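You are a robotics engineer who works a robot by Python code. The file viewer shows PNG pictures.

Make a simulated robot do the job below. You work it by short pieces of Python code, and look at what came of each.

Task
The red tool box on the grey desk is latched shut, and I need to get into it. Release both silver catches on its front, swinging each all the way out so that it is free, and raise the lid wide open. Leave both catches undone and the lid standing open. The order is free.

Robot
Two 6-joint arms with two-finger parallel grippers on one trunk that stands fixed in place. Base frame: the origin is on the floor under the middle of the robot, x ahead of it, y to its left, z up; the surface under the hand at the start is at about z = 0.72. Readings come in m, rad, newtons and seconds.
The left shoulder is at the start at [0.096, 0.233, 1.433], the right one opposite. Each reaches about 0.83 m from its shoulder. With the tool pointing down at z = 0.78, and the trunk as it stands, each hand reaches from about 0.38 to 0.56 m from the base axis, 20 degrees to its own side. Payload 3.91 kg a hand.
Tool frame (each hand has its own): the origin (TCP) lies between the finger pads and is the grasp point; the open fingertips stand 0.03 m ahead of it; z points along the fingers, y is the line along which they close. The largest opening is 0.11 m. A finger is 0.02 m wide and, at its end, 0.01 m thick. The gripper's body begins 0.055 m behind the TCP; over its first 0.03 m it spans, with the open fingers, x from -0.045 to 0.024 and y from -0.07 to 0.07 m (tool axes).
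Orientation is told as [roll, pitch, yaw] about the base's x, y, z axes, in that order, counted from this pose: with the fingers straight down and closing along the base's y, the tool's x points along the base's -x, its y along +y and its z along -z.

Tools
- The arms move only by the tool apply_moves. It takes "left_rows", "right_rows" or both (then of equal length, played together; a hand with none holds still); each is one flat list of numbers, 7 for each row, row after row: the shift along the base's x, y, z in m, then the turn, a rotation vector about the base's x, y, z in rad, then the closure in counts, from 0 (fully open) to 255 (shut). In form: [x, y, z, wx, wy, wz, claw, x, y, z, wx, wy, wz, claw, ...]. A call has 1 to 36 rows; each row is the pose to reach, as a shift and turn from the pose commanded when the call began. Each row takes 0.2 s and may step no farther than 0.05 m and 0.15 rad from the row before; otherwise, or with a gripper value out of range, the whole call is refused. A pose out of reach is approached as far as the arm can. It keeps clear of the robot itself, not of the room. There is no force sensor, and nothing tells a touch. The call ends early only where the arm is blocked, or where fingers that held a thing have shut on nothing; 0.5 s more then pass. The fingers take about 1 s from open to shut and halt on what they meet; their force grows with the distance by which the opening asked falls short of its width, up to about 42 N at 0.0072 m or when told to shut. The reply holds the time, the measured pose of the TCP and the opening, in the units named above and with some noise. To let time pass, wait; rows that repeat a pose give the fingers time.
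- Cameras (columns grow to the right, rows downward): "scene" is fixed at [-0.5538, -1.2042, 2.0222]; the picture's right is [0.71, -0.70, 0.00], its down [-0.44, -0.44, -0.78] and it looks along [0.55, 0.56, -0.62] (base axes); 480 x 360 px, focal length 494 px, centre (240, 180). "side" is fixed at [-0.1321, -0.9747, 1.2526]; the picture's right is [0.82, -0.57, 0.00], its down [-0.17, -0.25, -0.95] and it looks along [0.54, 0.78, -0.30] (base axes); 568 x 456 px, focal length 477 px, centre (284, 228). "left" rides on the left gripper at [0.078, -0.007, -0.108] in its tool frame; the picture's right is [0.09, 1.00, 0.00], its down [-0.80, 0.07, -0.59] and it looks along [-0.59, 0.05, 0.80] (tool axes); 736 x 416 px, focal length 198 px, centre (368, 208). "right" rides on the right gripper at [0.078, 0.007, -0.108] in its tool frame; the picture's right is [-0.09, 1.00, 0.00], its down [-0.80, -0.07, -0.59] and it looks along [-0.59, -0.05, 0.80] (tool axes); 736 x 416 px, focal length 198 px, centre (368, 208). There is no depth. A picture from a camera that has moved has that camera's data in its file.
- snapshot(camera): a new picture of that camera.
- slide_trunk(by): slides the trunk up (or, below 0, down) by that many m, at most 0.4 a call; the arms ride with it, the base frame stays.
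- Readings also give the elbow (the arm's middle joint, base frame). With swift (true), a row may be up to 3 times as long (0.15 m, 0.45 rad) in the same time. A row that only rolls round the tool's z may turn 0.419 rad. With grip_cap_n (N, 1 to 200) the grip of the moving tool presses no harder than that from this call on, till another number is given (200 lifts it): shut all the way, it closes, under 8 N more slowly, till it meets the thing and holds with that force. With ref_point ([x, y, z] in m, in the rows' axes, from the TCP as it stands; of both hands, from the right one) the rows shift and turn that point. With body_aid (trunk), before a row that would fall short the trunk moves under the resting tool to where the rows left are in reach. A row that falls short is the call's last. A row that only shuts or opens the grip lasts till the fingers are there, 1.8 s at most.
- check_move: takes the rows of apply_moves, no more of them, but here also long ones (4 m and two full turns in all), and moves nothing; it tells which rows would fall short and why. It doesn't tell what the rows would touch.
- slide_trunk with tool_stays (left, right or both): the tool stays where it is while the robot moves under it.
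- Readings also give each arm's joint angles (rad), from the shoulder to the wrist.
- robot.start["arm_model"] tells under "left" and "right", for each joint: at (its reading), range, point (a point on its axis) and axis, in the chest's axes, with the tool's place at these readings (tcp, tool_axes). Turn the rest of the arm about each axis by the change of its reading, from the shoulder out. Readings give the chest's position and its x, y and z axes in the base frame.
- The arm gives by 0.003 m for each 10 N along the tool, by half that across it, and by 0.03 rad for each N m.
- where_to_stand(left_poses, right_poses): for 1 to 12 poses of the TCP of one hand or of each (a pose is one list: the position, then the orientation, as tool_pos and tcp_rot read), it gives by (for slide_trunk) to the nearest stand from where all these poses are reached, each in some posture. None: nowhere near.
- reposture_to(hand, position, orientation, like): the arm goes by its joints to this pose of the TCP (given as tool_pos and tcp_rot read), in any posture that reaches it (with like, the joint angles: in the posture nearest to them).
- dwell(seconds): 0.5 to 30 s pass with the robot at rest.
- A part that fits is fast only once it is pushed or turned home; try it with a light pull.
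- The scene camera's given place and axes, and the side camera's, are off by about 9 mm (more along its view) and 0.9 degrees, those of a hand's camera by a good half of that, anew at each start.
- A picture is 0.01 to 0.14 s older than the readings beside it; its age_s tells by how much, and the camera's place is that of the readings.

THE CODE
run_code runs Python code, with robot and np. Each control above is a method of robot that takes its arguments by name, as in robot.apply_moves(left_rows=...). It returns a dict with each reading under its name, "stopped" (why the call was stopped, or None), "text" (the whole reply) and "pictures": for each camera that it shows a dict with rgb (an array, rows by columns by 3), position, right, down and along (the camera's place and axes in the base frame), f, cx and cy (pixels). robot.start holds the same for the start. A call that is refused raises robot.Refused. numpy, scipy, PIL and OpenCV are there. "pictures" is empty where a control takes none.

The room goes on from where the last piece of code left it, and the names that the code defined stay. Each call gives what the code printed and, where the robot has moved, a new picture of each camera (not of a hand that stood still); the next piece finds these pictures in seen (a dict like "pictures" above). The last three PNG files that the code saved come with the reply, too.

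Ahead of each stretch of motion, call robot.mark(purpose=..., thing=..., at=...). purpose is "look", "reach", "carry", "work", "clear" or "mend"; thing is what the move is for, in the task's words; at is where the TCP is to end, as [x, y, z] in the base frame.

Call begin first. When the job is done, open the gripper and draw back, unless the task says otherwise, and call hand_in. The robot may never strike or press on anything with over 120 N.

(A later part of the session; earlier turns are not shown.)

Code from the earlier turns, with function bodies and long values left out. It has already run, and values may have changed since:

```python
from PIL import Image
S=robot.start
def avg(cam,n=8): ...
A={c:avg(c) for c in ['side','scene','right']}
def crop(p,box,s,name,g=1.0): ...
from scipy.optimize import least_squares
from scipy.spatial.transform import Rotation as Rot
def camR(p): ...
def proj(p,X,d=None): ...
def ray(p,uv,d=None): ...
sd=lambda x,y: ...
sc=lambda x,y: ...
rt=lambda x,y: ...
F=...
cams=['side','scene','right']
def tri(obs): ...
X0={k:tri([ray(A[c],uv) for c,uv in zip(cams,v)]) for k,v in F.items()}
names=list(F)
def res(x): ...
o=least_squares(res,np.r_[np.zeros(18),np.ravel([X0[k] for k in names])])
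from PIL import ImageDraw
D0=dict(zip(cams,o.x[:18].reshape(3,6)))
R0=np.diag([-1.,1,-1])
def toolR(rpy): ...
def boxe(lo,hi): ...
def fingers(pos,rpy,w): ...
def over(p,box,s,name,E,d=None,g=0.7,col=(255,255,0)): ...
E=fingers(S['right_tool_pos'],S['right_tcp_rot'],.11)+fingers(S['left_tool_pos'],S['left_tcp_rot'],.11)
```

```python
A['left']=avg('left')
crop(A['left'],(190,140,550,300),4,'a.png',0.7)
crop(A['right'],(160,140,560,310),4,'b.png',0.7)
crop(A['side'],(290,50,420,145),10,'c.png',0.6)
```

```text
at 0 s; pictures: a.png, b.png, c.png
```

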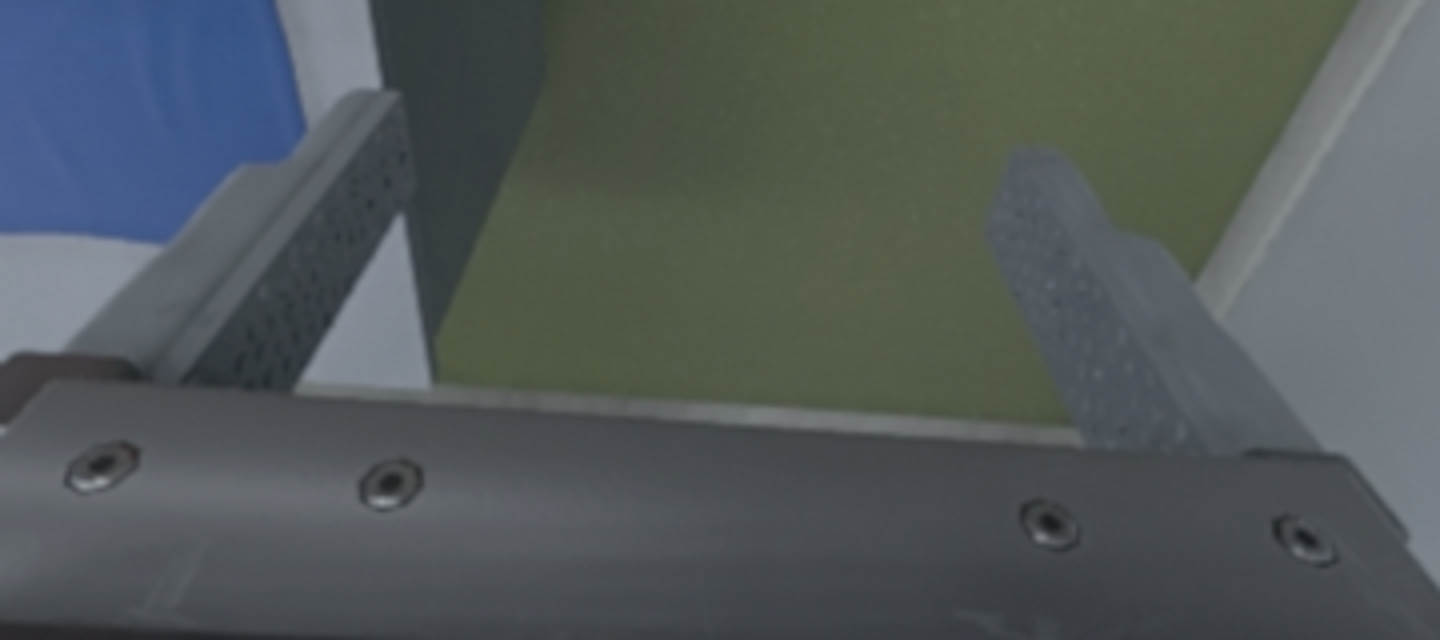

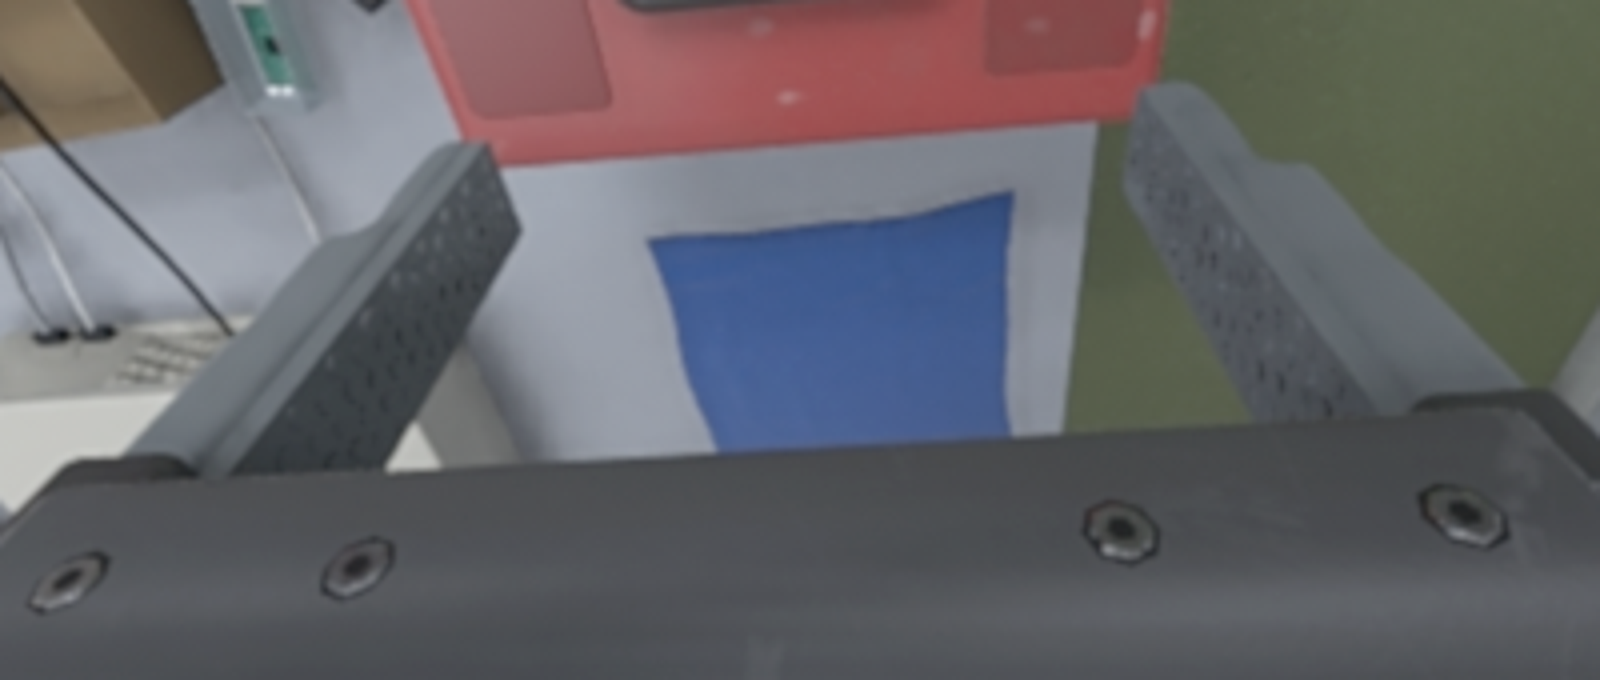

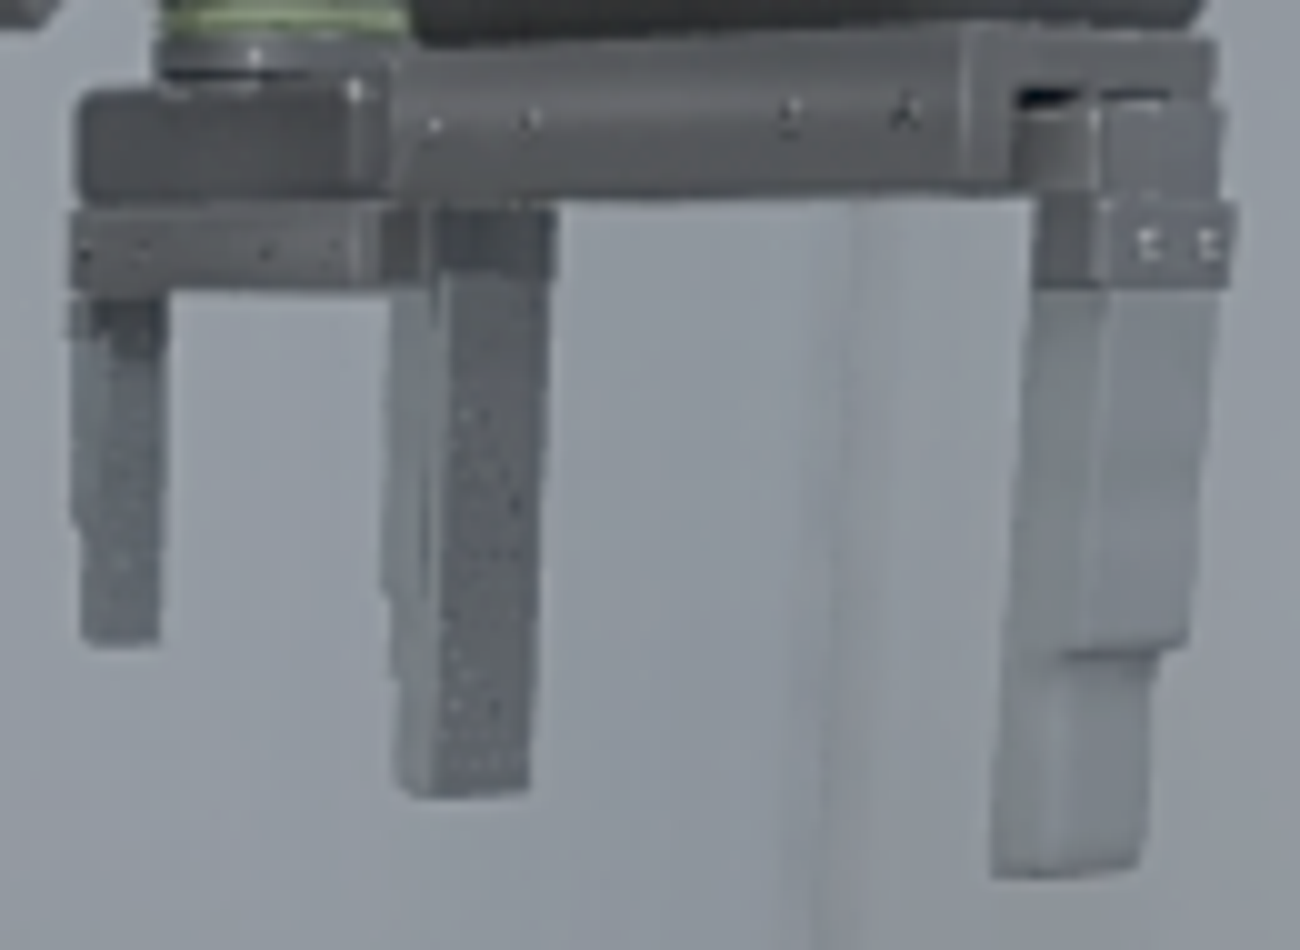

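```python
def pj(p,X,d):
    R=camR(p); q=(np.asarray(X)-np.array(p['position']))@R.T
    q=Rot.from_rotvec(d[3:6]).apply(q-d[:3])
    return np.stack([p['cx']+p['f']*q[...,0]/q[...,2],p['cy']+p['f']*q[...,1]/q[...,2]],-1)
def ry(p,uv,d):
    R=camR(p); v=np.array([(uv[0]-p['cx'])/p['f'],(uv[1]-p['cy'])/p['f'],1])
    v=R.T@Rot.from_rotvec(d[3:6]).inv().apply(v)
    return np.array(p['position'])+R.T@d[:3],v/np.linalg.norm(v)
proj=lambda p,X,d=None: pj(p,X,np.zeros(6) if d is None else d)
OBS=[] # (cam,pic,name,uv,sigma)
for k,v in F.items():
    for c,uv in zip(cams,v): OBS.append((c,A[c],k,uv,0.4))
# tool obs: (cam,pic,pos,rpy,fn(g),uv,sigma); g=[tipz,halfw,thick,sx,sy1,sy2,sz]
TOB=[]
def tp(sx,sy,outer,w=.11): return lambda g:np.array([sx*g[1],sy*(w/2+outer*g[2]),g[0]])
def scr(i): return lambda g:np.array([g[3],[-g[5],-g[4],g[4],g[5]][i],g[6]])
Rp=(S['right_tool_pos'],S['right_tcp_rot']);Lp=(S['left_tool_pos'],S['left_tcp_rot'])
l_=lambda x,y:(190+x/4,140+y/4); r_=lambda x,y:(160+x/4,140+y/4); s_=lambda x,y:(290+x/10,50+y/10); c_=lambda x,y:(200+x/6,y/6)
for fn,uv in [(tp(1,-1,0),(490,141)),(tp(-1,-1,0),(523,230)),(tp(1,1,0),(1142,86)),(tp(-1,1,0),(1122,186))]: TOB.append(('right',A['right'],*Rp,fn,r_(*uv),1.0))
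for i,uv in enumerate([(69,582),(358,568),(1121,532),(1464,516)]): TOB.append(('right',A['right'],*Rp,scr(i),r_(*uv),1.0))
for fn,uv in [(tp(1,-1,0),(402,90)),(tp(-1,-1,0),(417,184)),(tp(1,1,0),(1013,146)),(tp(-1,1,0),(986,228))]: TOB.append(('left',A['left'],*Lp,fn,l_(*uv),1.0))
for i,uv in enumerate([(103,467),(391,484),(1050,525),(1305,541)]): TOB.append(('left',A['left'],*Lp,scr(i),l_(*uv),1.0))
for fn,uv in [(tp(1,1,1),(395,795)),(tp(1,1,0),(432,800)),(tp(-1,1,0),(530,793)),(tp(1,-1,0),(990,877)),(tp(1,-1,1),(1043,882)),(tp(-1,-1,1),(1140,872))]: TOB.append(('side',A['side'],*Rp,fn,s_(*uv),.6))
for i,uv in enumerate([(905,112),(790,114),(530,120),(433,123)]): TOB.append(('side',A['side'],*Rp,scr(i),s_(*uv),.6))
for fn,uv in [(tp(1,1,1),(80,645)),(tp(-1,1,0),(160,645))]: TOB.append(('side',A['side'],*Lp,fn,s_(*uv),.6))
for i,uv in enumerate([(335,247),(265,252),(143,250),(85,255)]): TOB.append(('side',A['side'],*Lp,scr(i),s_(*uv),.7))
for P_,fn,uv in [(Rp,tp(1,-1,0),(548,967)),(Rp,tp(1,-1,1),(563,976)),(Rp,tp(-1,-1,1),(589,961)),(Lp,tp(1,1,1),(137,427)),(Lp,tp(1,1,0),(146,433)),(Lp,tp(-1,1,0),(167,424)),(Lp,tp(1,-1,0),(276,492)),(Lp,tp(1,-1,1),(286,498))]: TOB.append(('scene',A['scene'],*P_,fn,c_(*uv),.6))
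# cloth corners
OBS+= [('right',A['right'],'cl1',r_(1014,190),.6),('left',A['left'],'cl1',(249.5,95.5),1.),('side',A['side'],'cl1',sd(945,153),.7),('scene',A['scene'],'cl3',(341.5,165.5),1.),
 ('right',A['right'],'cl2',r_(647,239),.6),('left',A['left'],'cl2',(119,91.5),1.),('scene',A['scene'],'cl2',sc(1172,500),.6)]
OBS=[q for q in OBS if not(q[2]=='cl1' and q[0]=='side') and q[2]!='cl3']
CAM=['side','scene','right','left']
g0=np.array([.03,.01,.01,.024,.03,.055,-.065]); gs=np.array([.003,.001,.002,.002,.05,.05,.02])
def BA(OBS,TOB,extra=None,show=True):
    nm=sorted({q[2] for q in OBS})
    X0=[tri([ry(q[1],q[3],np.zeros(6)) for q in OBS if q[2]==k]) for k in nm]
    def res(x):
        D=dict(zip(CAM,x[:24].reshape(4,6)));g=x[24:31];X=dict(zip(nm,x[31:].reshape(-1,3)));r=[]
        for c,p,k,uv,s in OBS: r+=list((pj(p,X[k],D[c])-uv)/s)
        for c,p,pos,rpy,fn,uv,s in TOB: r+=list((pj(p,np.array(pos)+toolR(rpy)@fn(g),D[c])-uv)/s)
        for c,s in zip(CAM,[1,1,.6,.6]): r+=list(D[c][:3]/(np.array([.005,.005,.012])*s))+list(D[c][3:]/(0.01*s))
        r+=list((g-g0)/gs)
        if extra: r+=list(extra(X))
        return np.array(r)
    o=least_squares(res,np.r_[np.zeros(24),g0,np.ravel(X0)],x_scale=0.01)
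    D=dict(zip(CAM,o.x[:24].reshape(4,6)));X=dict(zip(nm,o.x[31:].reshape(-1,3)))
    sg=np.sqrt(np.diag(np.linalg.inv(o.jac.T@o.jac)))
    if show:
        print('cost',o.cost,len(o.fun)-len(o.x)); [print(c,D[c]) for c in CAM]; print('g',o.x[24:31],sg[24:31])
        for i,k in enumerate(nm): print(k,X[k],sg[31+3*i:34+3*i])
        print('tool res',o.fun[2*len(OBS):2*len(OBS)+2*len(TOB)].round(1))
    return D,X,o.x[24:31],o
def ex(X):
    zs=np.array([X[k][2] for k in ['s1','s2','s3','s4','s5','s6','pFI','pFO','pRO','pRI']]); z2=np.array([X[k][2] for k in ['RtipL','RtipR','LtipL','LtipR']])
    return np.r_[(zs-zs.mean())/.001,(z2-z2.mean())/.0005]
D,X,g,oo=BA(OBS,TOB,ex)
```

```text
cost 37.174245397435904 146
side [ 0.0021 -0.0047  0.0127  0.0016 -0.0021  0.0027]
scene [ 0.0023  0.0021  0.0155  0.0122 -0.0155  0.0013]
right [ 0.0051  0.0016  0.0149 -0.0002  0.0054  0.0031]
left [0.0004 0.0004 0.0094 0.0023 0.0013 0.0045]
g [ 0.028   0.0094  0.0094  0.0232  0.0246  0.0449 -0.0658] [0.002  0.0002 0.0006 0.0005 0.0003 0.0005 0.002 ]
LtipL [ 0.2684 -0.3723  0.8734] [0.0011 0.0011 0.0025]
LtipR [ 0.2677 -0.4034  0.8732] [0.0011 0.001  0.0025]
RtipL [ 0.2679 -0.5941  0.8735] [0.0012 0.001  0.0025]
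RtipR [ 0.2686 -0.6254  0.8733] [0.0013 0.001  0.0025]
cl1 [ 0.6431 -0.3416  0.7244] [0.0027 0.002  0.005 ]
cl2 [ 0.6631 -0.6618  0.7279] [0.0027 0.002  0.0038]
lipL [ 0.2905 -0.4649  0.8536] [0.0012 0.001  0.0027]
lipR [ 0.2906 -0.5323  0.856 ] [0.0012 0.001  0.0026]
pFI [ 0.337  -0.5982  0.903 ] [0.0012 0.001  0.0025]
pFO [ 0.3357 -0.6765  0.9032] [0.0012 0.0012 0.0025]
pRI [ 0.4636 -0.5975  0.9044] [0.0015 0.001  0.0025]
pRO [ 0.4642 -0.6758  0.9031] [0.0015 0.0012 0.0025]
s1 [ 0.3257 -0.4253  0.9037] [0.0011 0.0009 0.0025]
s2 [ 0.4651 -0.503   0.9035] [0.0014 0.001  0.0025]
s3 [ 0.3299 -0.6202  0.9036] [0.0012 0.001  0.0025]
s4 [ 0.3955 -0.381   0.9045] [0.0012 0.0011 0.0025]
s5 [ 0.4371 -0.3719  0.9047] [0.0014 0.0011 0.0025]
s6 [ 0.4414 -0.3161  0.9032] [0.0014 0.0013 0.0026]
tool res [ 0.1 -0.6  0.5 -0.5 -1.6  0.2 -0.2 -0.3  0.   0.   0.3  0.1  0.3  0.1  0.   0.1  0.3  0.5 -0.  -0.1 -0.3 -0.5 -1.   0.2 -0.1  0.1  0.1  0.2  0.1 -0.1  0.3
 -0.2  0.1 -0.5  0.7 -0.4  0.2 -0.3 -0.4 -0.4 -0.2 -0.   0.2  0.1 -0.1 -0.1 -0.3  0.1  0.2  0.4  0.1  0.4  0.1 -0.1  0.5 -0.2 -1.5  0.6  0.5 -0.1 -0.6  0.3
  0.4 -0.4  0.   0.2  0.2  0.1  0.1 -0.4 -0.3 -0.1  0.2 -0.3  0.4 -0.5 -0.4  0.3 -0.1  0.1]
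at 0 s; pictures: none, as the robot has not moved
```

```python
def hit(c,p,uv,ax,val):
    o_,v=ry(p,uv,D[c]); return o_+v*(val-o_[ax])/v[ax]
z1=lambda x,y:(355+x/12,365+y/12); z2=lambda x,y:(260+x/12,300+y/12)
for n,uv,y in [('tip',z1(368,402),-.6254),('rear',z1(500,335),-.6254),('ptop',z1(445,385),-.6254),('pbot',z1(418,735),-.6254),('pbotL',z1(203,575),-.594),('ptopL',z1(217,320),-.594),('blk top',z1(462,668),-.629),('blk bot',z1(460,750),-.629),('bp top',z1(545,540),-.631),('bp bot',z1(527,772),-.631),('kp',z1(540,355),-.629),
 ('tip',z2(283,312),-.4034),('rear',z2(405,262),-.4034),('ptop',z2(350,295),-.4034),('ptop b',z2(368,290),-.4034),('pbot',z2(348,590),-.4034),('blk top',z2(385,530),-.407),('blk bot',z2(385,597),-.407)]:
    print(n,hit('side',A['side'],uv,1,y))
E=boxe((.30,-.70,.853),(.50,-.30,.9035))+boxe((.30,-.70,.722),(.50,-.30,.853))
over(A['side'],(250,250,550,456),4,'a.png',E,D['side'])
over(A['scene'],(200,170,370,320),7,'b.png',E,D['scene'])
over(A['right'],(225,25,485,195),5,'c.png',E,D['right'])
```

```text
tip [ 0.2687 -0.6254  0.8731]
rear [ 0.2885 -0.6254  0.8729]
ptop [ 0.2805 -0.6254  0.8701]
pbot [ 0.2809 -0.6254  0.8256]
pbotL [ 0.28   -0.594   0.8258]
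ptopL [ 0.2794 -0.594   0.8595]
blk top [ 0.2827 -0.629   0.8359]
blk bot [ 0.2835 -0.629   0.8249]
bp top [ 0.2918 -0.631   0.8493]
bp bot [ 0.2924 -0.631   0.8192]
kp [ 0.2908 -0.629   0.8717]
tip [ 0.2683 -0.4034  0.8724]
rear [ 0.2884 -0.4034  0.8736]
ptop [ 0.2793 -0.4034  0.8715]
ptop b [ 0.2823 -0.4034  0.8713]
pbot [ 0.2793 -0.4034  0.8261]
blk top [ 0.2829 -0.407   0.836 ]
blk bot [ 0.283  -0.407   0.8255]
at 0 s; pictures: a.png, b.png, c.png
```

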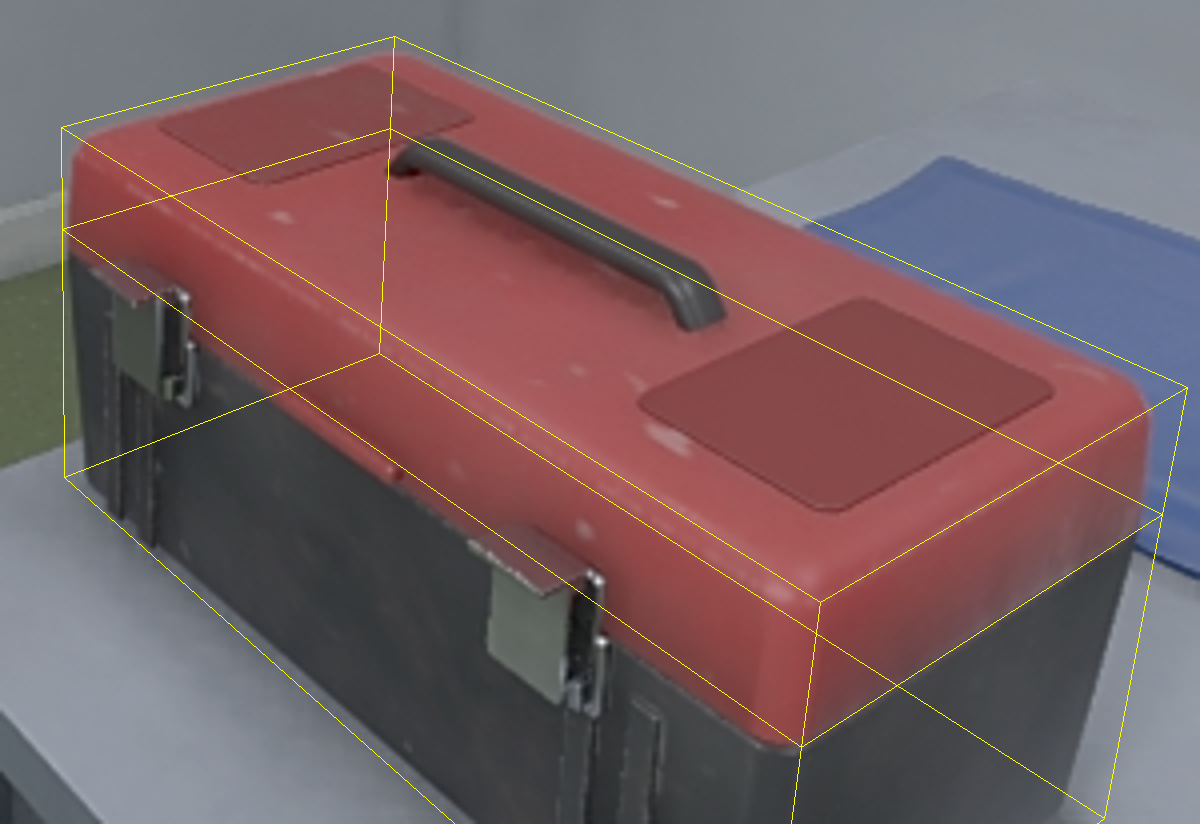

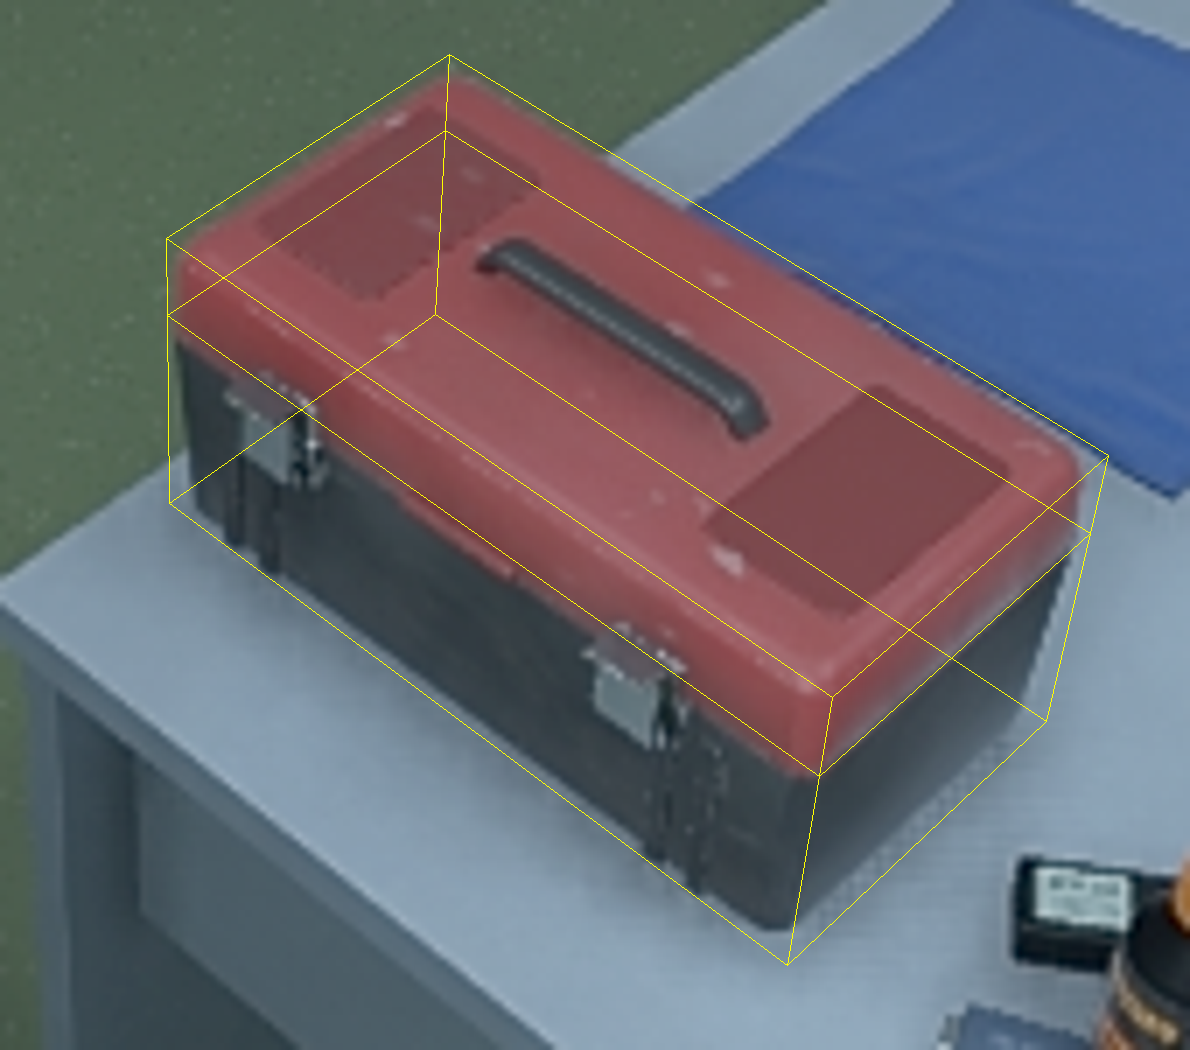

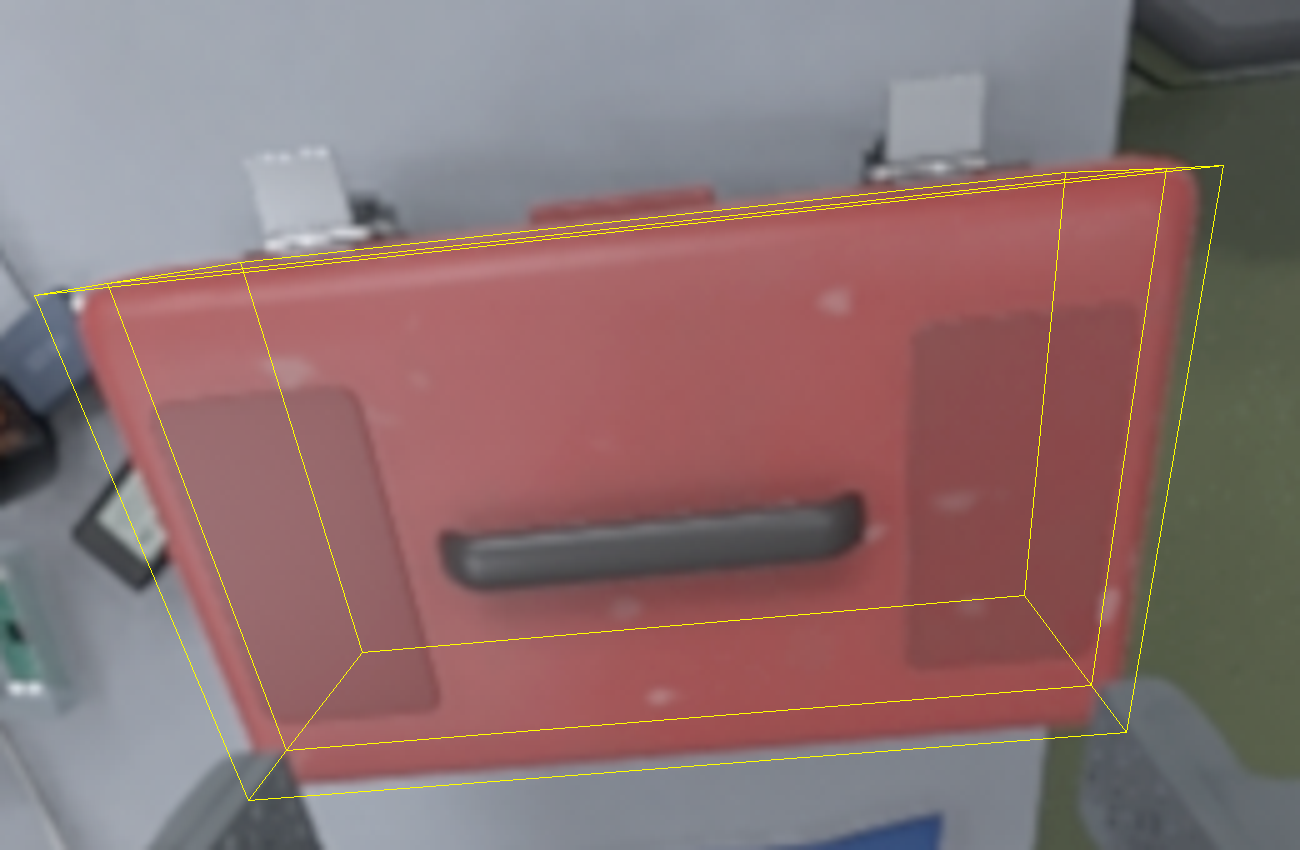

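```python
from scipy.spatial.transform import Slerp
AM=S['arm_model']['right']; CH=np.array(S['chest position']); CA=np.array(S['chest axes']).T
def fk(q,full=False):
    R=np.eye(3);t=np.zeros(3);pts=[]
    for i in range(7):
        a=np.array(AM['axis'][i]);p=np.array(AM['point'][i]); pts.append(CH+CA@(R@p+t))
        Ri=Rot.from_rotvec(a*(q[i]-AM['at'][i])).as_matrix()
        t=R@(p-Ri@p)+t;R=R@Ri
    P=CH+CA@(R@np.array(AM['tcp'])+t);M=CA@R@np.array(AM['tool_axes']).T
    return (P,M,pts) if full else (P,M)
lo=np.array(AM['range'])[:,0]-1e-6;hi=np.array(AM['range'])[:,1]+1e-6
def ik(P,M,q0):
    def f(q):
        p,m=fk(q);return np.r_[p-P,0.2*Rot.from_matrix(m@M.T).as_rotvec()]
    o=least_squares(f,np.clip(q0,lo+1e-7,hi-1e-7),bounds=(lo,hi));return o.x,np.linalg.norm(o.fun)
rad=np.radians
Ry=lambda d:Rot.from_euler('y',d,degrees=True).as_matrix()
Rz=lambda d:Rot.from_euler('z',d,degrees=True).as_matrix()
def Mt(tau,roll=0): return Ry(-tau)@R0@Rz(roll)
print(fk(S['right_joint angles'])[0])
PIV=np.array([.282,0,.830])
def catch_pose(y,phi,tau,G=np.array([.274,0,.871]),dz=.018):
    g_=PIV+Ry(-phi)@(G-PIV); g_[1]=y; M=Mt(tau); return g_-M[:,2]*dz,M
for y in (-.61,-.388):
    q=np.array(S['right_joint angles'])
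    for phi,tau in [(0,15),(30,30),(60,45),(90,55),(120,65),(150,75)]:
        q,e=ik(*catch_pose(y,phi,tau),q); print(y,phi,q,round(e,4),fk(q,1)[2][3])
HG=np.array([.498,-.499,.851])
q1=q.copy()
for roll in (90,-90):
    q=q1.copy()
    for th,tau in [(0,85),(20,90),(40,90),(60,90),(80,78),(100,65),(110,60)]:
        rim=HG+Ry(th)@np.array([-.2,0,0]);M=Mt(tau,roll)
        q,e=ik(rim-M[:,2]*.03+np.array([0,0,.02]),M,q);print(roll,th,M[:,0].round(1),q,round(e,4),fk(q,1)[2][3])
```

```text
[ 0.3546 -0.47    1.2096]
-0.61 0 [-0.3726  0.9143  0.      1.3011  1.1572 -0.8168 -0.416 ] 0.0 [-0.0075 -0.51    1.2226]
-0.61 30 [-0.4953  0.8744  0.      1.2585  1.5503 -0.4855 -0.8173] 0.0 [-0.0451 -0.4979  1.2251]
-0.61 60 [-0.4889  0.7726  0.      1.0516  2.4388 -0.4619 -1.7898] 0.0 [-0.0524 -0.4733  1.2004]
-0.61 90 [-0.3726  0.6845  0.      0.7411  2.797  -0.7163 -2.2367] 0.0001 [-0.0228 -0.4534  1.1678]
-0.61 120 [-0.1415  0.6273  0.      0.2565  2.8614 -1.0693 -2.4149] 0.0129 [ 0.052  -0.4413  1.141 ]
-0.61 150 [-0.034   0.609   0.      0.0785  2.8623 -1.1893 -2.4661] 0.044 [ 0.0888 -0.4363  1.1362]
-0.388 0 [-0.4647  0.4664  0.      1.8814  0.442  -1.137   0.0261] 0.0 [-0.0626 -0.3861  1.1394]
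-0.388 30 [-0.6226  0.4316  0.      1.8408  0.4576 -0.6902 -0.0627] 0.0 [-0.1141 -0.3685  1.1603]
-0.388 60 [-0.6819  0.3669  0.      1.6603  0.8785 -0.2412 -0.567 ] 0.0 [-0.134  -0.3444  1.1639]
-0.388 90 [-0.6442  0.3225  0.      1.4545  2.3944 -0.2179 -2.1284] 0.0034 [-0.1235 -0.3317  1.1513]
-0.388 120 [-0.5466  0.2947  0.      1.1898  2.8621 -0.5088 -2.6258] 0.0079 [-0.0932 -0.327   1.1306]
-0.388 150 [-0.4258  0.3004  0.      0.954   2.8623 -0.7602 -2.6515] 0.0294 [-0.0528 -0.3335  1.1132]
90 0 [-0.  1. -0.] [-0.378   0.5619  0.      0.8972  2.8623 -0.9477 -0.8596] 0.0606 [-0.0302 -0.4181  1.1444]
90 20 [-0.  1. -0.] [-0.4894  0.6471  0.      1.223   2.8623 -0.764  -0.7624] 0.0806 [-0.0617 -0.4394  1.1741]
90 40 [-0.  1. -0.] [-0.5419  0.7457  0.      1.5439  2.8623 -0.4131 -0.6222] 0.0839 [-0.0701 -0.4645  1.2018]
90 60 [-0.  1. -0.] [-0.4836  0.8143  0.      1.6963  2.8623 -0.1669 -0.5209] 0.0735 [-0.0474 -0.4839  1.2093]
90 80 [-0.  1. -0.] [-0.4198  0.8462  0.      1.773   1.8346  0.0768  0.5619] 0.0058 [-0.0263 -0.4935  1.2097]
90 100 [-0.  1. -0.] [-0.1829  0.8662  0.      1.7138  0.6908 -0.3574  1.7525] 0.0 [ 0.0451 -0.5023  1.1984]
90 110 [-0.  1. -0.] [-0.0475  0.8226  0.      1.626   0.772  -0.5157  1.6283] 0.0 [ 0.0857 -0.4927  1.1851]
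-90 0 [-0. -1. -0.] [-0.3993  0.4754  0.      0.8836  0.0571  1.0001 -1.1382] 0.0 [-0.0404 -0.3911  1.1323]
-90 20 [-0. -1. -0.] [-0.5184  0.5371  0.      1.1889  0.1813  0.8908 -1.1845] 0.0 [-0.077  -0.406   1.1584]
-90 40 [-0. -1. -0.] [-0.5767  0.6328  0.      1.4628  0.3304  0.6782 -1.2563] 0.0 [-0.0892 -0.432   1.1846]
-90 60 [-0. -1. -0.] [-0.5265  0.7123  0.      1.6028  0.4879  0.4983 -1.3502] 0.0 [-0.0683 -0.4561  1.1925]
-90 80 [-0. -1. -0.] [-0.4181  0.8441  0.      1.7381  0.9722  0.0887 -1.7162] 0.0022 [-0.026 -0.493  1.209]
-90 100 [-0. -1. -0.] [-0.183   0.8658  0.      1.7139  0.6902 -0.3575 -1.3888] 0.0 [ 0.045  -0.5022  1.1983]
-90 110 [-0. -1. -0.] [-0.0476  0.8223  0.      1.6262  0.7714 -0.5158 -1.513 ] 0.0 [ 0.0856 -0.4926  1.185 ]
at 0 s; pictures: none, as the robot has not moved
```

```python
CH0=CH.copy()
for dz in (-.15,-.25,-.33,-.4):
    CH=CH0+np.array([0,0,dz]); print('dz',dz)
    q=np.array(S['right_joint angles'])
    for y in (-.61,-.388):
        for phi,tau in [(0,15),(60,45),(120,65)]:
            q,e=ik(*catch_pose(y,phi,tau),q); print(y,phi,q.round(2),round(e,4),fk(q,1)[2][3].round(2))
    for th,tau in [(0,70),(20,80),(40,85),(60,85),(80,72),(105,55)]:
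        rim=HG+Ry(th)@np.array([-.2,0,0]);M=Mt(tau,90)
        q,e=ik(rim-M[:,2]*.03+np.array([0,0,.02]),M,q);print('lid',th,q.round(2),round(e,4),fk(q,1)[2][3].round(2))
CH=CH0.copy()
```

```text
dz -0.15
-0.61 0 [-0.75  1.48  0.    1.7   1.47 -0.6  -0.07] 0.0 [ 0.   -0.58  1.26]
-0.61 60 [-0.91  1.2   0.    1.61  0.09  0.18  1.03] 0.002 [-0.08 -0.55  1.21]
-0.61 120 [-0.69  0.88  0.    1.28  0.13  0.57  0.73] 0.0 [-0.09 -0.49  1.11]
-0.388 0 [-0.51  0.88  0.    2.33  0.66 -1.36  0.45] 0.0 [-0.05 -0.5   1.08]
-0.388 60 [-0.89  0.66  0.    2.21  0.25 -0.47  0.36] 0.0 [-0.17 -0.42  1.1 ]
-0.388 120 [-0.84  0.43  0.    1.86 -0.22  0.14  0.61] 0.0 [-0.17 -0.36  1.06]
lid 0 [-0.84  0.88  0.    1.82  0.8   0.3   1.58] 0.0 [-0.13 -0.48  1.13]
lid 20 [-0.91  0.99  0.    1.92  1.05  0.51  1.41] 0.0 [-0.13 -0.51  1.17]
lid 40 [-0.92  1.17  0.    2.02  1.35  0.63  1.23] 0.0 [-0.09 -0.54  1.21]
lid 60 [-0.87  1.39  0.    2.09  1.7   0.69  1.07] 0.0 [-0.03 -0.57  1.25]
lid 80 [-0.86  1.85  0.    2.11  2.2   0.72  1.04] 0.0028 [ 0.09 -0.58  1.36]
lid 105 [-0.94  2.4   0.    1.88  2.34  0.52  1.51] 0.0 [ 0.23 -0.49  1.45]
dz -0.25
-0.61 0 [-0.91  1.87  0.    1.65  2.09 -0.54 -0.34] 0.0546 [ 0.09 -0.57  1.26]
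-0.61 60 [-1.15  1.52  0.    1.7   1.05  0.42  0.34] 0.0386 [-0.02 -0.57  1.21]
-0.61 120 [-0.99  1.2   0.    1.61  0.79  0.55  0.35] 0.0 [-0.09 -0.54  1.13]
-0.388 0 [-0.67  1.7   0.    2.51  0.85 -0.92  1.07] 0.0033 [ 0.06 -0.58  1.22]
-0.388 60 [-1.07  1.15  0.    2.49 -0.21 -0.61  1.2 ] 0.0 [-0.12 -0.53  1.13]
-0.388 120 [-0.99  0.66  0.    2.21 -1.02 -0.14  1.59] 0.0003 [-0.19 -0.42  1.03]
lid 0 [-1.15  1.36  0.    2.1   1.58  0.66  1.12] 0.0002 [-0.07 -0.56  1.18]
lid 20 [-1.15  1.41  0.    2.14  1.55  0.9   1.15] 0.0193 [-0.05 -0.56  1.19]
lid 40 [-1.15  1.61  0.    2.2   1.7   1.14  1.11] 0.0327 [ 0.01 -0.58  1.22]
lid 60 [-1.11  1.87  0.    2.22  1.93  1.31  1.12] 0.0466 [ 0.09 -0.57  1.26]
lid 80 [-0.65  1.87  0.    2.24  2.56  0.86  0.73] 0.064 [ 0.1  -0.57  1.26]
lid 105 [-0.53  2.19  0.    1.88  2.84  0.14  0.87] 0.0219 [ 0.15 -0.53  1.35]
dz -0.33
-0.61 0 [-0.6   1.87  0.    1.5   2.08 -1.08 -0.32] 0.0968 [ 0.1  -0.57  1.19]
-0.61 60 [-1.15  1.58  0.    1.51  0.75  0.74  0.73] 0.1007 [-0.   -0.58  1.14]
-0.61 120 [-1.15  1.41  0.    1.67  1.09  0.77  0.22] 0.0315 [-0.05 -0.56  1.11]
-0.388 0 [-0.38  1.91  0.    2.51  1.3  -1.03  1.02] 0.0404 [ 0.1  -0.57  1.2 ]
-0.388 60 [-1.15  1.44  0.    2.51 -0.62 -0.66  1.79] 0.0551 [-0.05 -0.57  1.12]
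-0.388 120 [-1.15  1.01  0.    2.44 -1.05 -0.45  1.82] 0.0 [-0.16 -0.5   1.04]
lid 0 [-0.92  1.12  0.    2.51 -0.65 -0.91  3.  ] 0.0989 [-0.1  -0.53  1.02]
lid 20 [-0.79  1.05  0.    2.51 -0.8  -0.95  3.  ] 0.1213 [-0.09 -0.52  0.98]
lid 40 [-0.59  1.12  0.    2.51 -0.74 -1.05  3.  ] 0.1307 [-0.04 -0.54  0.97]
lid 60 [-0.33  1.32  0.    2.51 -0.43 -1.18  3.  ] 0.1228 [ 0.04 -0.57  1.01]
lid 80 [-0.02  1.8   0.    2.32  0.46 -1.02  3.  ] 0.0974 [ 0.1  -0.58  1.17]
lid 105 [ 0.07  1.87 -0.    1.9   1.43 -0.68  2.13] 0.0106 [ 0.1  -0.57  1.2 ]
dz -0.4
-0.61 0 [-0.32  1.87  0.    1.39  2.03 -1.47 -0.29] 0.1158 [ 0.1  -0.57  1.12]
-0.61 60 [-0.71  1.67  0.    1.    2.86 -1.31 -1.35] 0.1689 [ 0.05 -0.58  1.06]
-0.61 120 [-0.55  1.41  0.    0.95  2.86 -1.28 -1.64] 0.1693 [ 0.01 -0.58  0.98]
-0.388 0 [ 0.04  1.9   0.    2.51  1.67 -1.35  0.96] 0.0549 [ 0.1  -0.57  1.14]
-0.388 60 [-1.15  1.49  0.    2.51 -0.86 -0.73  2.01] 0.1117 [-0.03 -0.57  1.05]
-0.388 120 [-1.15  1.14  0.    2.51 -1.13 -0.62  1.95] 0.0412 [-0.13 -0.52  1.  ]
lid 0 [-0.84  1.14  0.    2.51 -0.72 -0.98  3.  ] 0.1305 [-0.08 -0.54  0.94]
lid 20 [-0.68  1.1   0.    2.51 -0.83 -1.05  3.  ] 0.1549 [-0.06 -0.54  0.91]
lid 40 [-0.42  1.23  0.    2.51 -0.68 -1.18  3.  ] 0.1609 [ 0.01 -0.56  0.92]
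lid 60 [ 0.02  1.57  0.    2.51  0.05 -1.38  3.  ] 0.1428 [ 0.1  -0.59  1.03]
lid 80 [ 0.36  1.87  0.    2.16  1.09 -1.1   2.59] 0.1004 [ 0.1  -0.57  1.13]
lid 105 [ 0.28  1.87  0.    1.83  1.59 -0.87  1.99] 0.0048 [ 0.1  -0.57  1.13]
at 0 s; pictures: none, as the robot has not moved
```

```python
cur={'P':np.array(S['right_tool_pos']),'M':toolR(S['right_tcp_rot']),'c':0,'q':np.array(S['right_joint angles'])}
cnt=lambda w:int(round(255*(1-w/.11)))
def mkrows(path):
    rows=[]
    for P_,M_,c in path: rows+=list(P_-cur['P'])+list(Rot.from_matrix(M_@cur['M'].T).as_rotvec())+[c]
    return [float(v) for v in rows]
def ease(n): 
    t=np.arange(1,n+1)/n; return 0.75*(0.5-0.5*np.cos(np.pi*t))+0.25*t
def slerp(M0,M1,s): return Rot.from_rotvec(s*Rot.from_matrix(M1@M0.T).as_rotvec()).as_matrix()@M0
def line(P1,M1,c,n,P0=None,M0=None):
    P0=cur['P'] if P0 is None else P0; M0=cur['M'] if M0 is None else M0
    return [(P0+(P1-P0)*s,slerp(M0,M1,s),c) for s in ease(n)]
def sim(path,every=1):
    q=cur['q'].copy()
    for i,(P_,M_,c) in enumerate(path):
        q,e=ik(P_,M_,q)
        if i%every==0 or i==len(path)-1: print(i,P_,q.round(2),round(e,4),c)
    print(robot.check_move(right_rows=mkrows(path))['text'])
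def go(path,**kw):
    global last
    last=robot.apply_moves(right_rows=mkrows(path),**kw)
    cur.update(P=path[-1][0].copy(),M=path[-1][1].copy(),c=path[-1][2],q=np.array(last['right_joint angles']))
    print('stopped',last['stopped'],'t',last['time_s'],'pos',last['right_tool_pos'],'err',np.array(last['right_tool_pos'])-cur['P'],'roterr',Rot.from_matrix(toolR(last['right_tcp_rot'])@cur['M'].T).as_rotvec(),'w',last['right_width'],'q',cur['q'],'chest',last['chest position'])
    return last
YR,YL=-.6097,-.3878
Pg,Mg=catch_pose(YR,0,10)
path=line(Pg-Mg[:,2]*.045,Mg,cnt(.056),10)
sim(path,3)
robot.mark(purpose='reach',thing='right silver catch',at=[float(v) for v in Pg])
r1=go(path)
B={c:avg(c,5) for c in cams}
crop(B['right'],(250,60,490,260),5,'a.png',0.8)
crop(B['side'],(330,300,450,450),7,'b.png',0.7)
```

```text
0 [ 0.3535 -0.478   1.1956] [-0.15  1.58  0.    2.06  1.51 -1.43  0.45] 0.0 125
3 [ 0.3236 -0.5215  1.1089] [-0.41  1.5   0.    1.96  1.35 -1.16  0.31] 0.0 125
6 [ 0.2848 -0.5781  0.9961] [-0.47  1.19  0.    1.68  1.17 -1.02 -0.01] 0.0 125
9 [ 0.2631 -0.6097  0.933 ] [-0.43  1.04  0.    1.45  1.16 -0.93 -0.26] 0.0 125
every row is in reach
stopped None t 3.1 pos [0.262, -0.6094, 0.9341] err [-0.0011  0.0003  0.0011] roterr [-0.001   0.0035 -0.0042] w 0.056 q [-0.456  1.049  0.     1.475  1.161 -0.915 -0.236] chest [0.0046, -0.0047, 1.4239]
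at 3 s; pictures: scene, right, side, a.png, b.png
```

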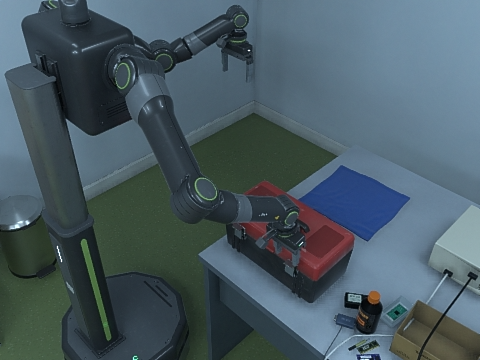

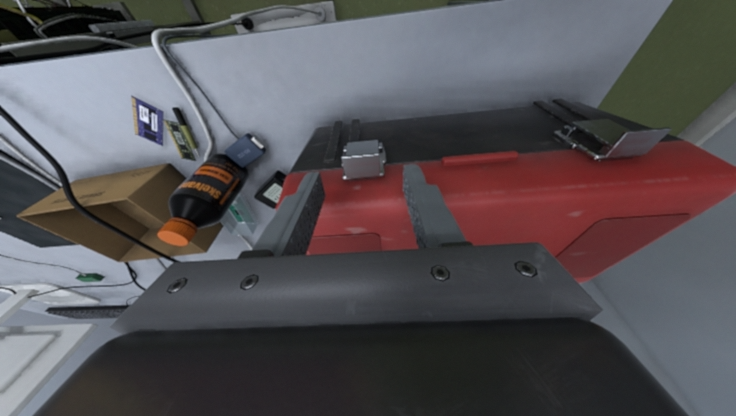

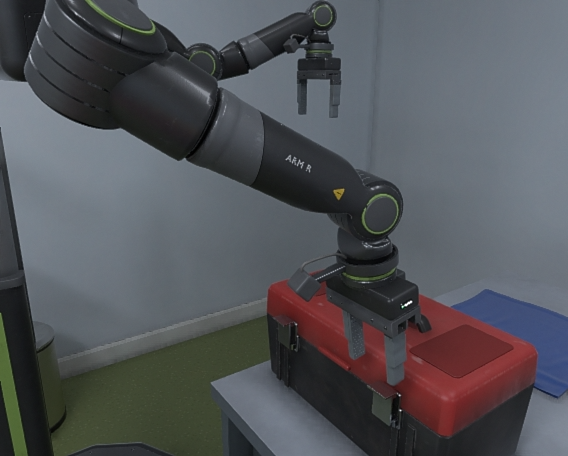

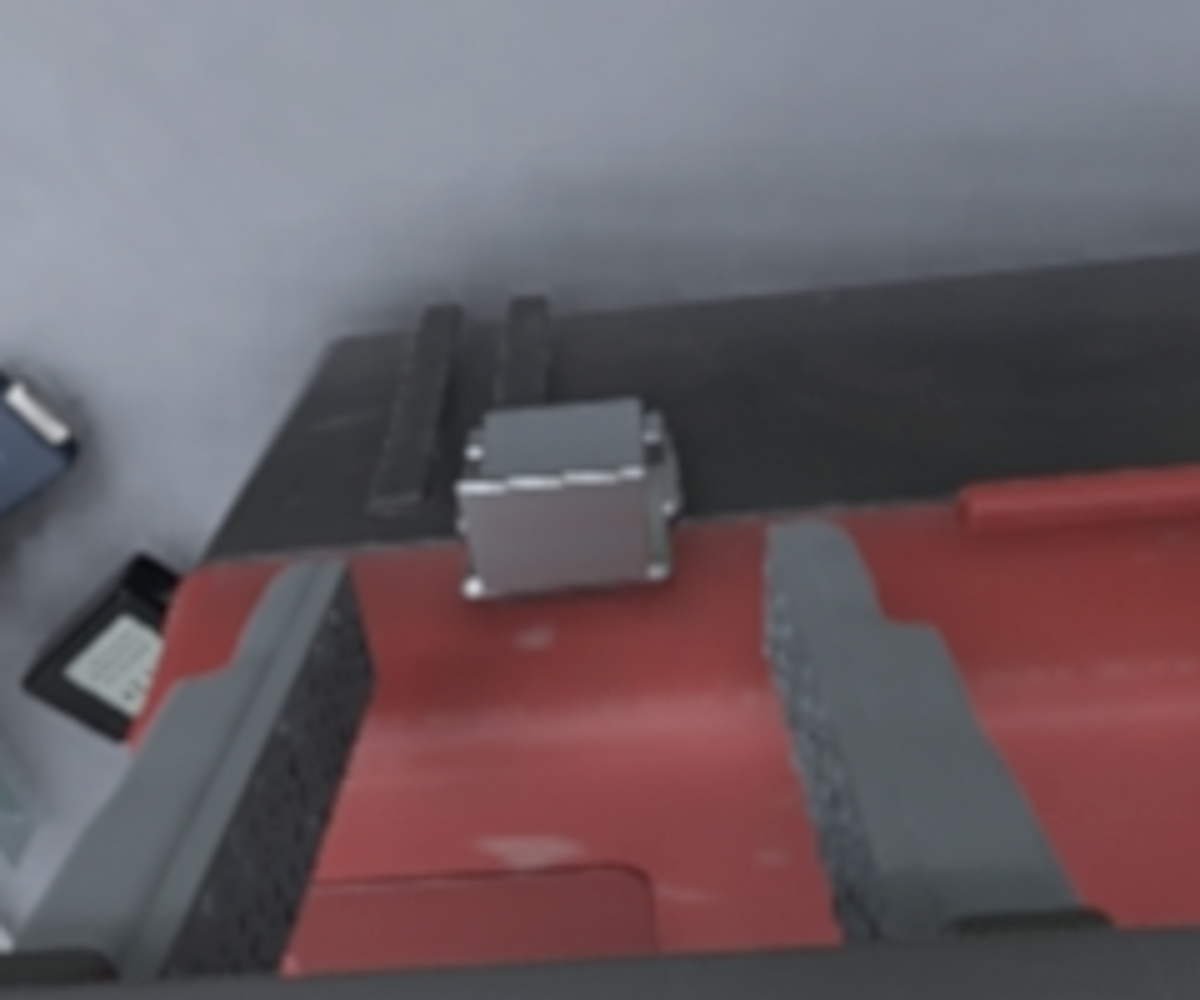

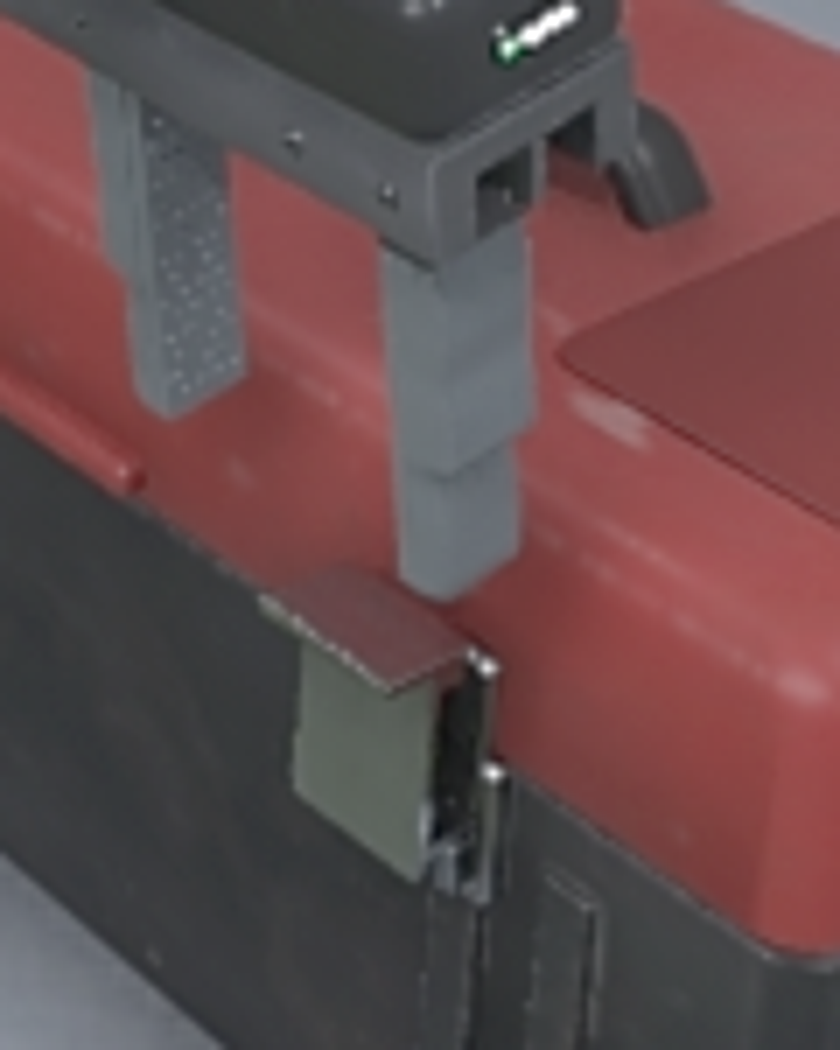

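```python
h_=lambda x,y:(250+x/5,60+y/5); s2=lambda x,y:(330+x/7,300+y/7)
OBS+=[('right',B['right'],'RtipR',h_(457,486),.6),('right',B['right'],'RtipL',h_(646,470),.6),('right',B['right'],'s3',h_(533,851),.8),('right',B['right'],'pFI',h_(654,862),1.),('right',B['right'],'s1',(575,213.5),1.)]
Bp=(r1['right_tool_pos'],r1['right_tcp_rot'])
for fn,uv in [(tp(1,1,1,.056),(138,402)),(tp(1,1,0,.056),(168,421)),(tp(-1,1,0,.056),(247,376)),(tp(1,-1,0,.056),(401,582)),(tp(1,-1,1,.056),(440,606)),(tp(-1,-1,1,.056),(520,556))]: TOB.append(('side',B['side'],*Bp,fn,s2(*uv),.8))
for i,uv in enumerate([(388,196),(293,141)]): TOB.append(('side',B['side'],*Bp,scr(i),s2(*uv),.8))
for fn,uv in [(tp(1,-1,0,.056),(347,557)),(tp(-1,-1,0,.056),(376,676)),(tp(1,1,0,.056),(768,522)),(tp(-1,1,0,.056),(763,648))]: TOB.append(('right',B['right'],*Bp,fn,h_(*uv),1.2))
D,X,g,oo=BA(OBS,TOB,ex)
crop(B['right'],(530,95,690,175),9,'a.png',0.7)
crop(B['right'],(420,125,540,185),9,'b.png',0.7)
```

```text
cost 47.940530538523824 180
side [ 0.0009 -0.0032  0.0084  0.0011 -0.0035  0.0053]
scene [ 0.0004  0.0016  0.0084  0.013  -0.0167  0.0025]
right [0.0051 0.0019 0.0148 0.0002 0.0074 0.0035]
left [0.0004 0.0006 0.0092 0.0021 0.0011 0.0052]
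g [ 0.0278  0.0095  0.0098  0.0233  0.0245  0.0447 -0.0662] [0.0017 0.0002 0.0004 0.0004 0.0002 0.0004 0.0018]
LtipL [ 0.2685 -0.3725  0.8712] [0.0007 0.0008 0.0018]
LtipR [ 0.2678 -0.4038  0.8711] [0.0007 0.0007 0.0018]
RtipL [ 0.2679 -0.5954  0.8715] [0.0006 0.0004 0.0018]
RtipR [ 0.2684 -0.6272  0.8713] [0.0006 0.0004 0.0018]
cl1 [ 0.6438 -0.3426  0.7236] [0.0025 0.0018 0.0046]
cl2 [ 0.6643 -0.6641  0.7266] [0.0024 0.0017 0.0033]
lipL [ 0.2908 -0.4657  0.8515] [0.0008 0.0008 0.0019]
lipR [ 0.2908 -0.5335  0.8539] [0.0008 0.0007 0.0019]
pFI [ 0.3375 -0.5995  0.9013] [0.0007 0.0005 0.0018]
pFO [ 0.336  -0.6785  0.9017] [0.0008 0.0005 0.0018]
pRI [ 0.4648 -0.5991  0.903 ] [0.001  0.0007 0.0018]
pRO [ 0.4654 -0.6778  0.9018] [0.001  0.0006 0.0018]
s1 [ 0.3261 -0.4258  0.902 ] [0.0007 0.0007 0.0018]
s2 [ 0.4662 -0.504   0.902 ] [0.001  0.0008 0.0018]
s3 [ 0.3302 -0.6218  0.902 ] [0.0007 0.0005 0.0017]
s4 [ 0.3962 -0.3814  0.9029] [0.0009 0.0009 0.0019]
s5 [ 0.438  -0.3724  0.9032] [0.001  0.0009 0.0019]
s6 [ 0.4423 -0.3163  0.9017] [0.0011 0.001  0.0019]
tool res [ 0.4 -1.1  0.9 -0.6 -1.2 -0.3  0.2 -0.5  0.1 -0.2  0.2 -0.   0.3  0.2  0.4  0.3  0.2  0.1 -0.  -0.1 -0.2 -0.7 -1.1  0.2 -0.   0.1  0.2  0.2  0.1  0.   0.2
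 -0.1 -0.2 -0.9  0.7 -0.7  0.3 -0.6 -1.  -0.7 -0.4 -0.3  0.  -0.1 -0.5  0.1 -0.4  0.3  0.5  0.5  0.6  0.4 -0.  -0.1  0.5 -0.1 -1.5  0.7  0.5 -0.  -0.4  0.3
  0.6 -0.4 -0.4 -0.1 -0.1 -0.  -0.1 -0.6 -0.3 -0.1  0.2 -0.3  0.5 -0.5 -0.5  0.4  0.   0.3  0.5 -0.3  1.6  0.7  0.8  0.4 -0.1 -0.8  0.6  0.2  0.2 -0.5 -0.4
  0.2 -0.   0.6  0.5  0.2  0.5 -0.5 -2.   0.6 -1.4 -0.4]
at 3 s; pictures: a.png, b.png
```

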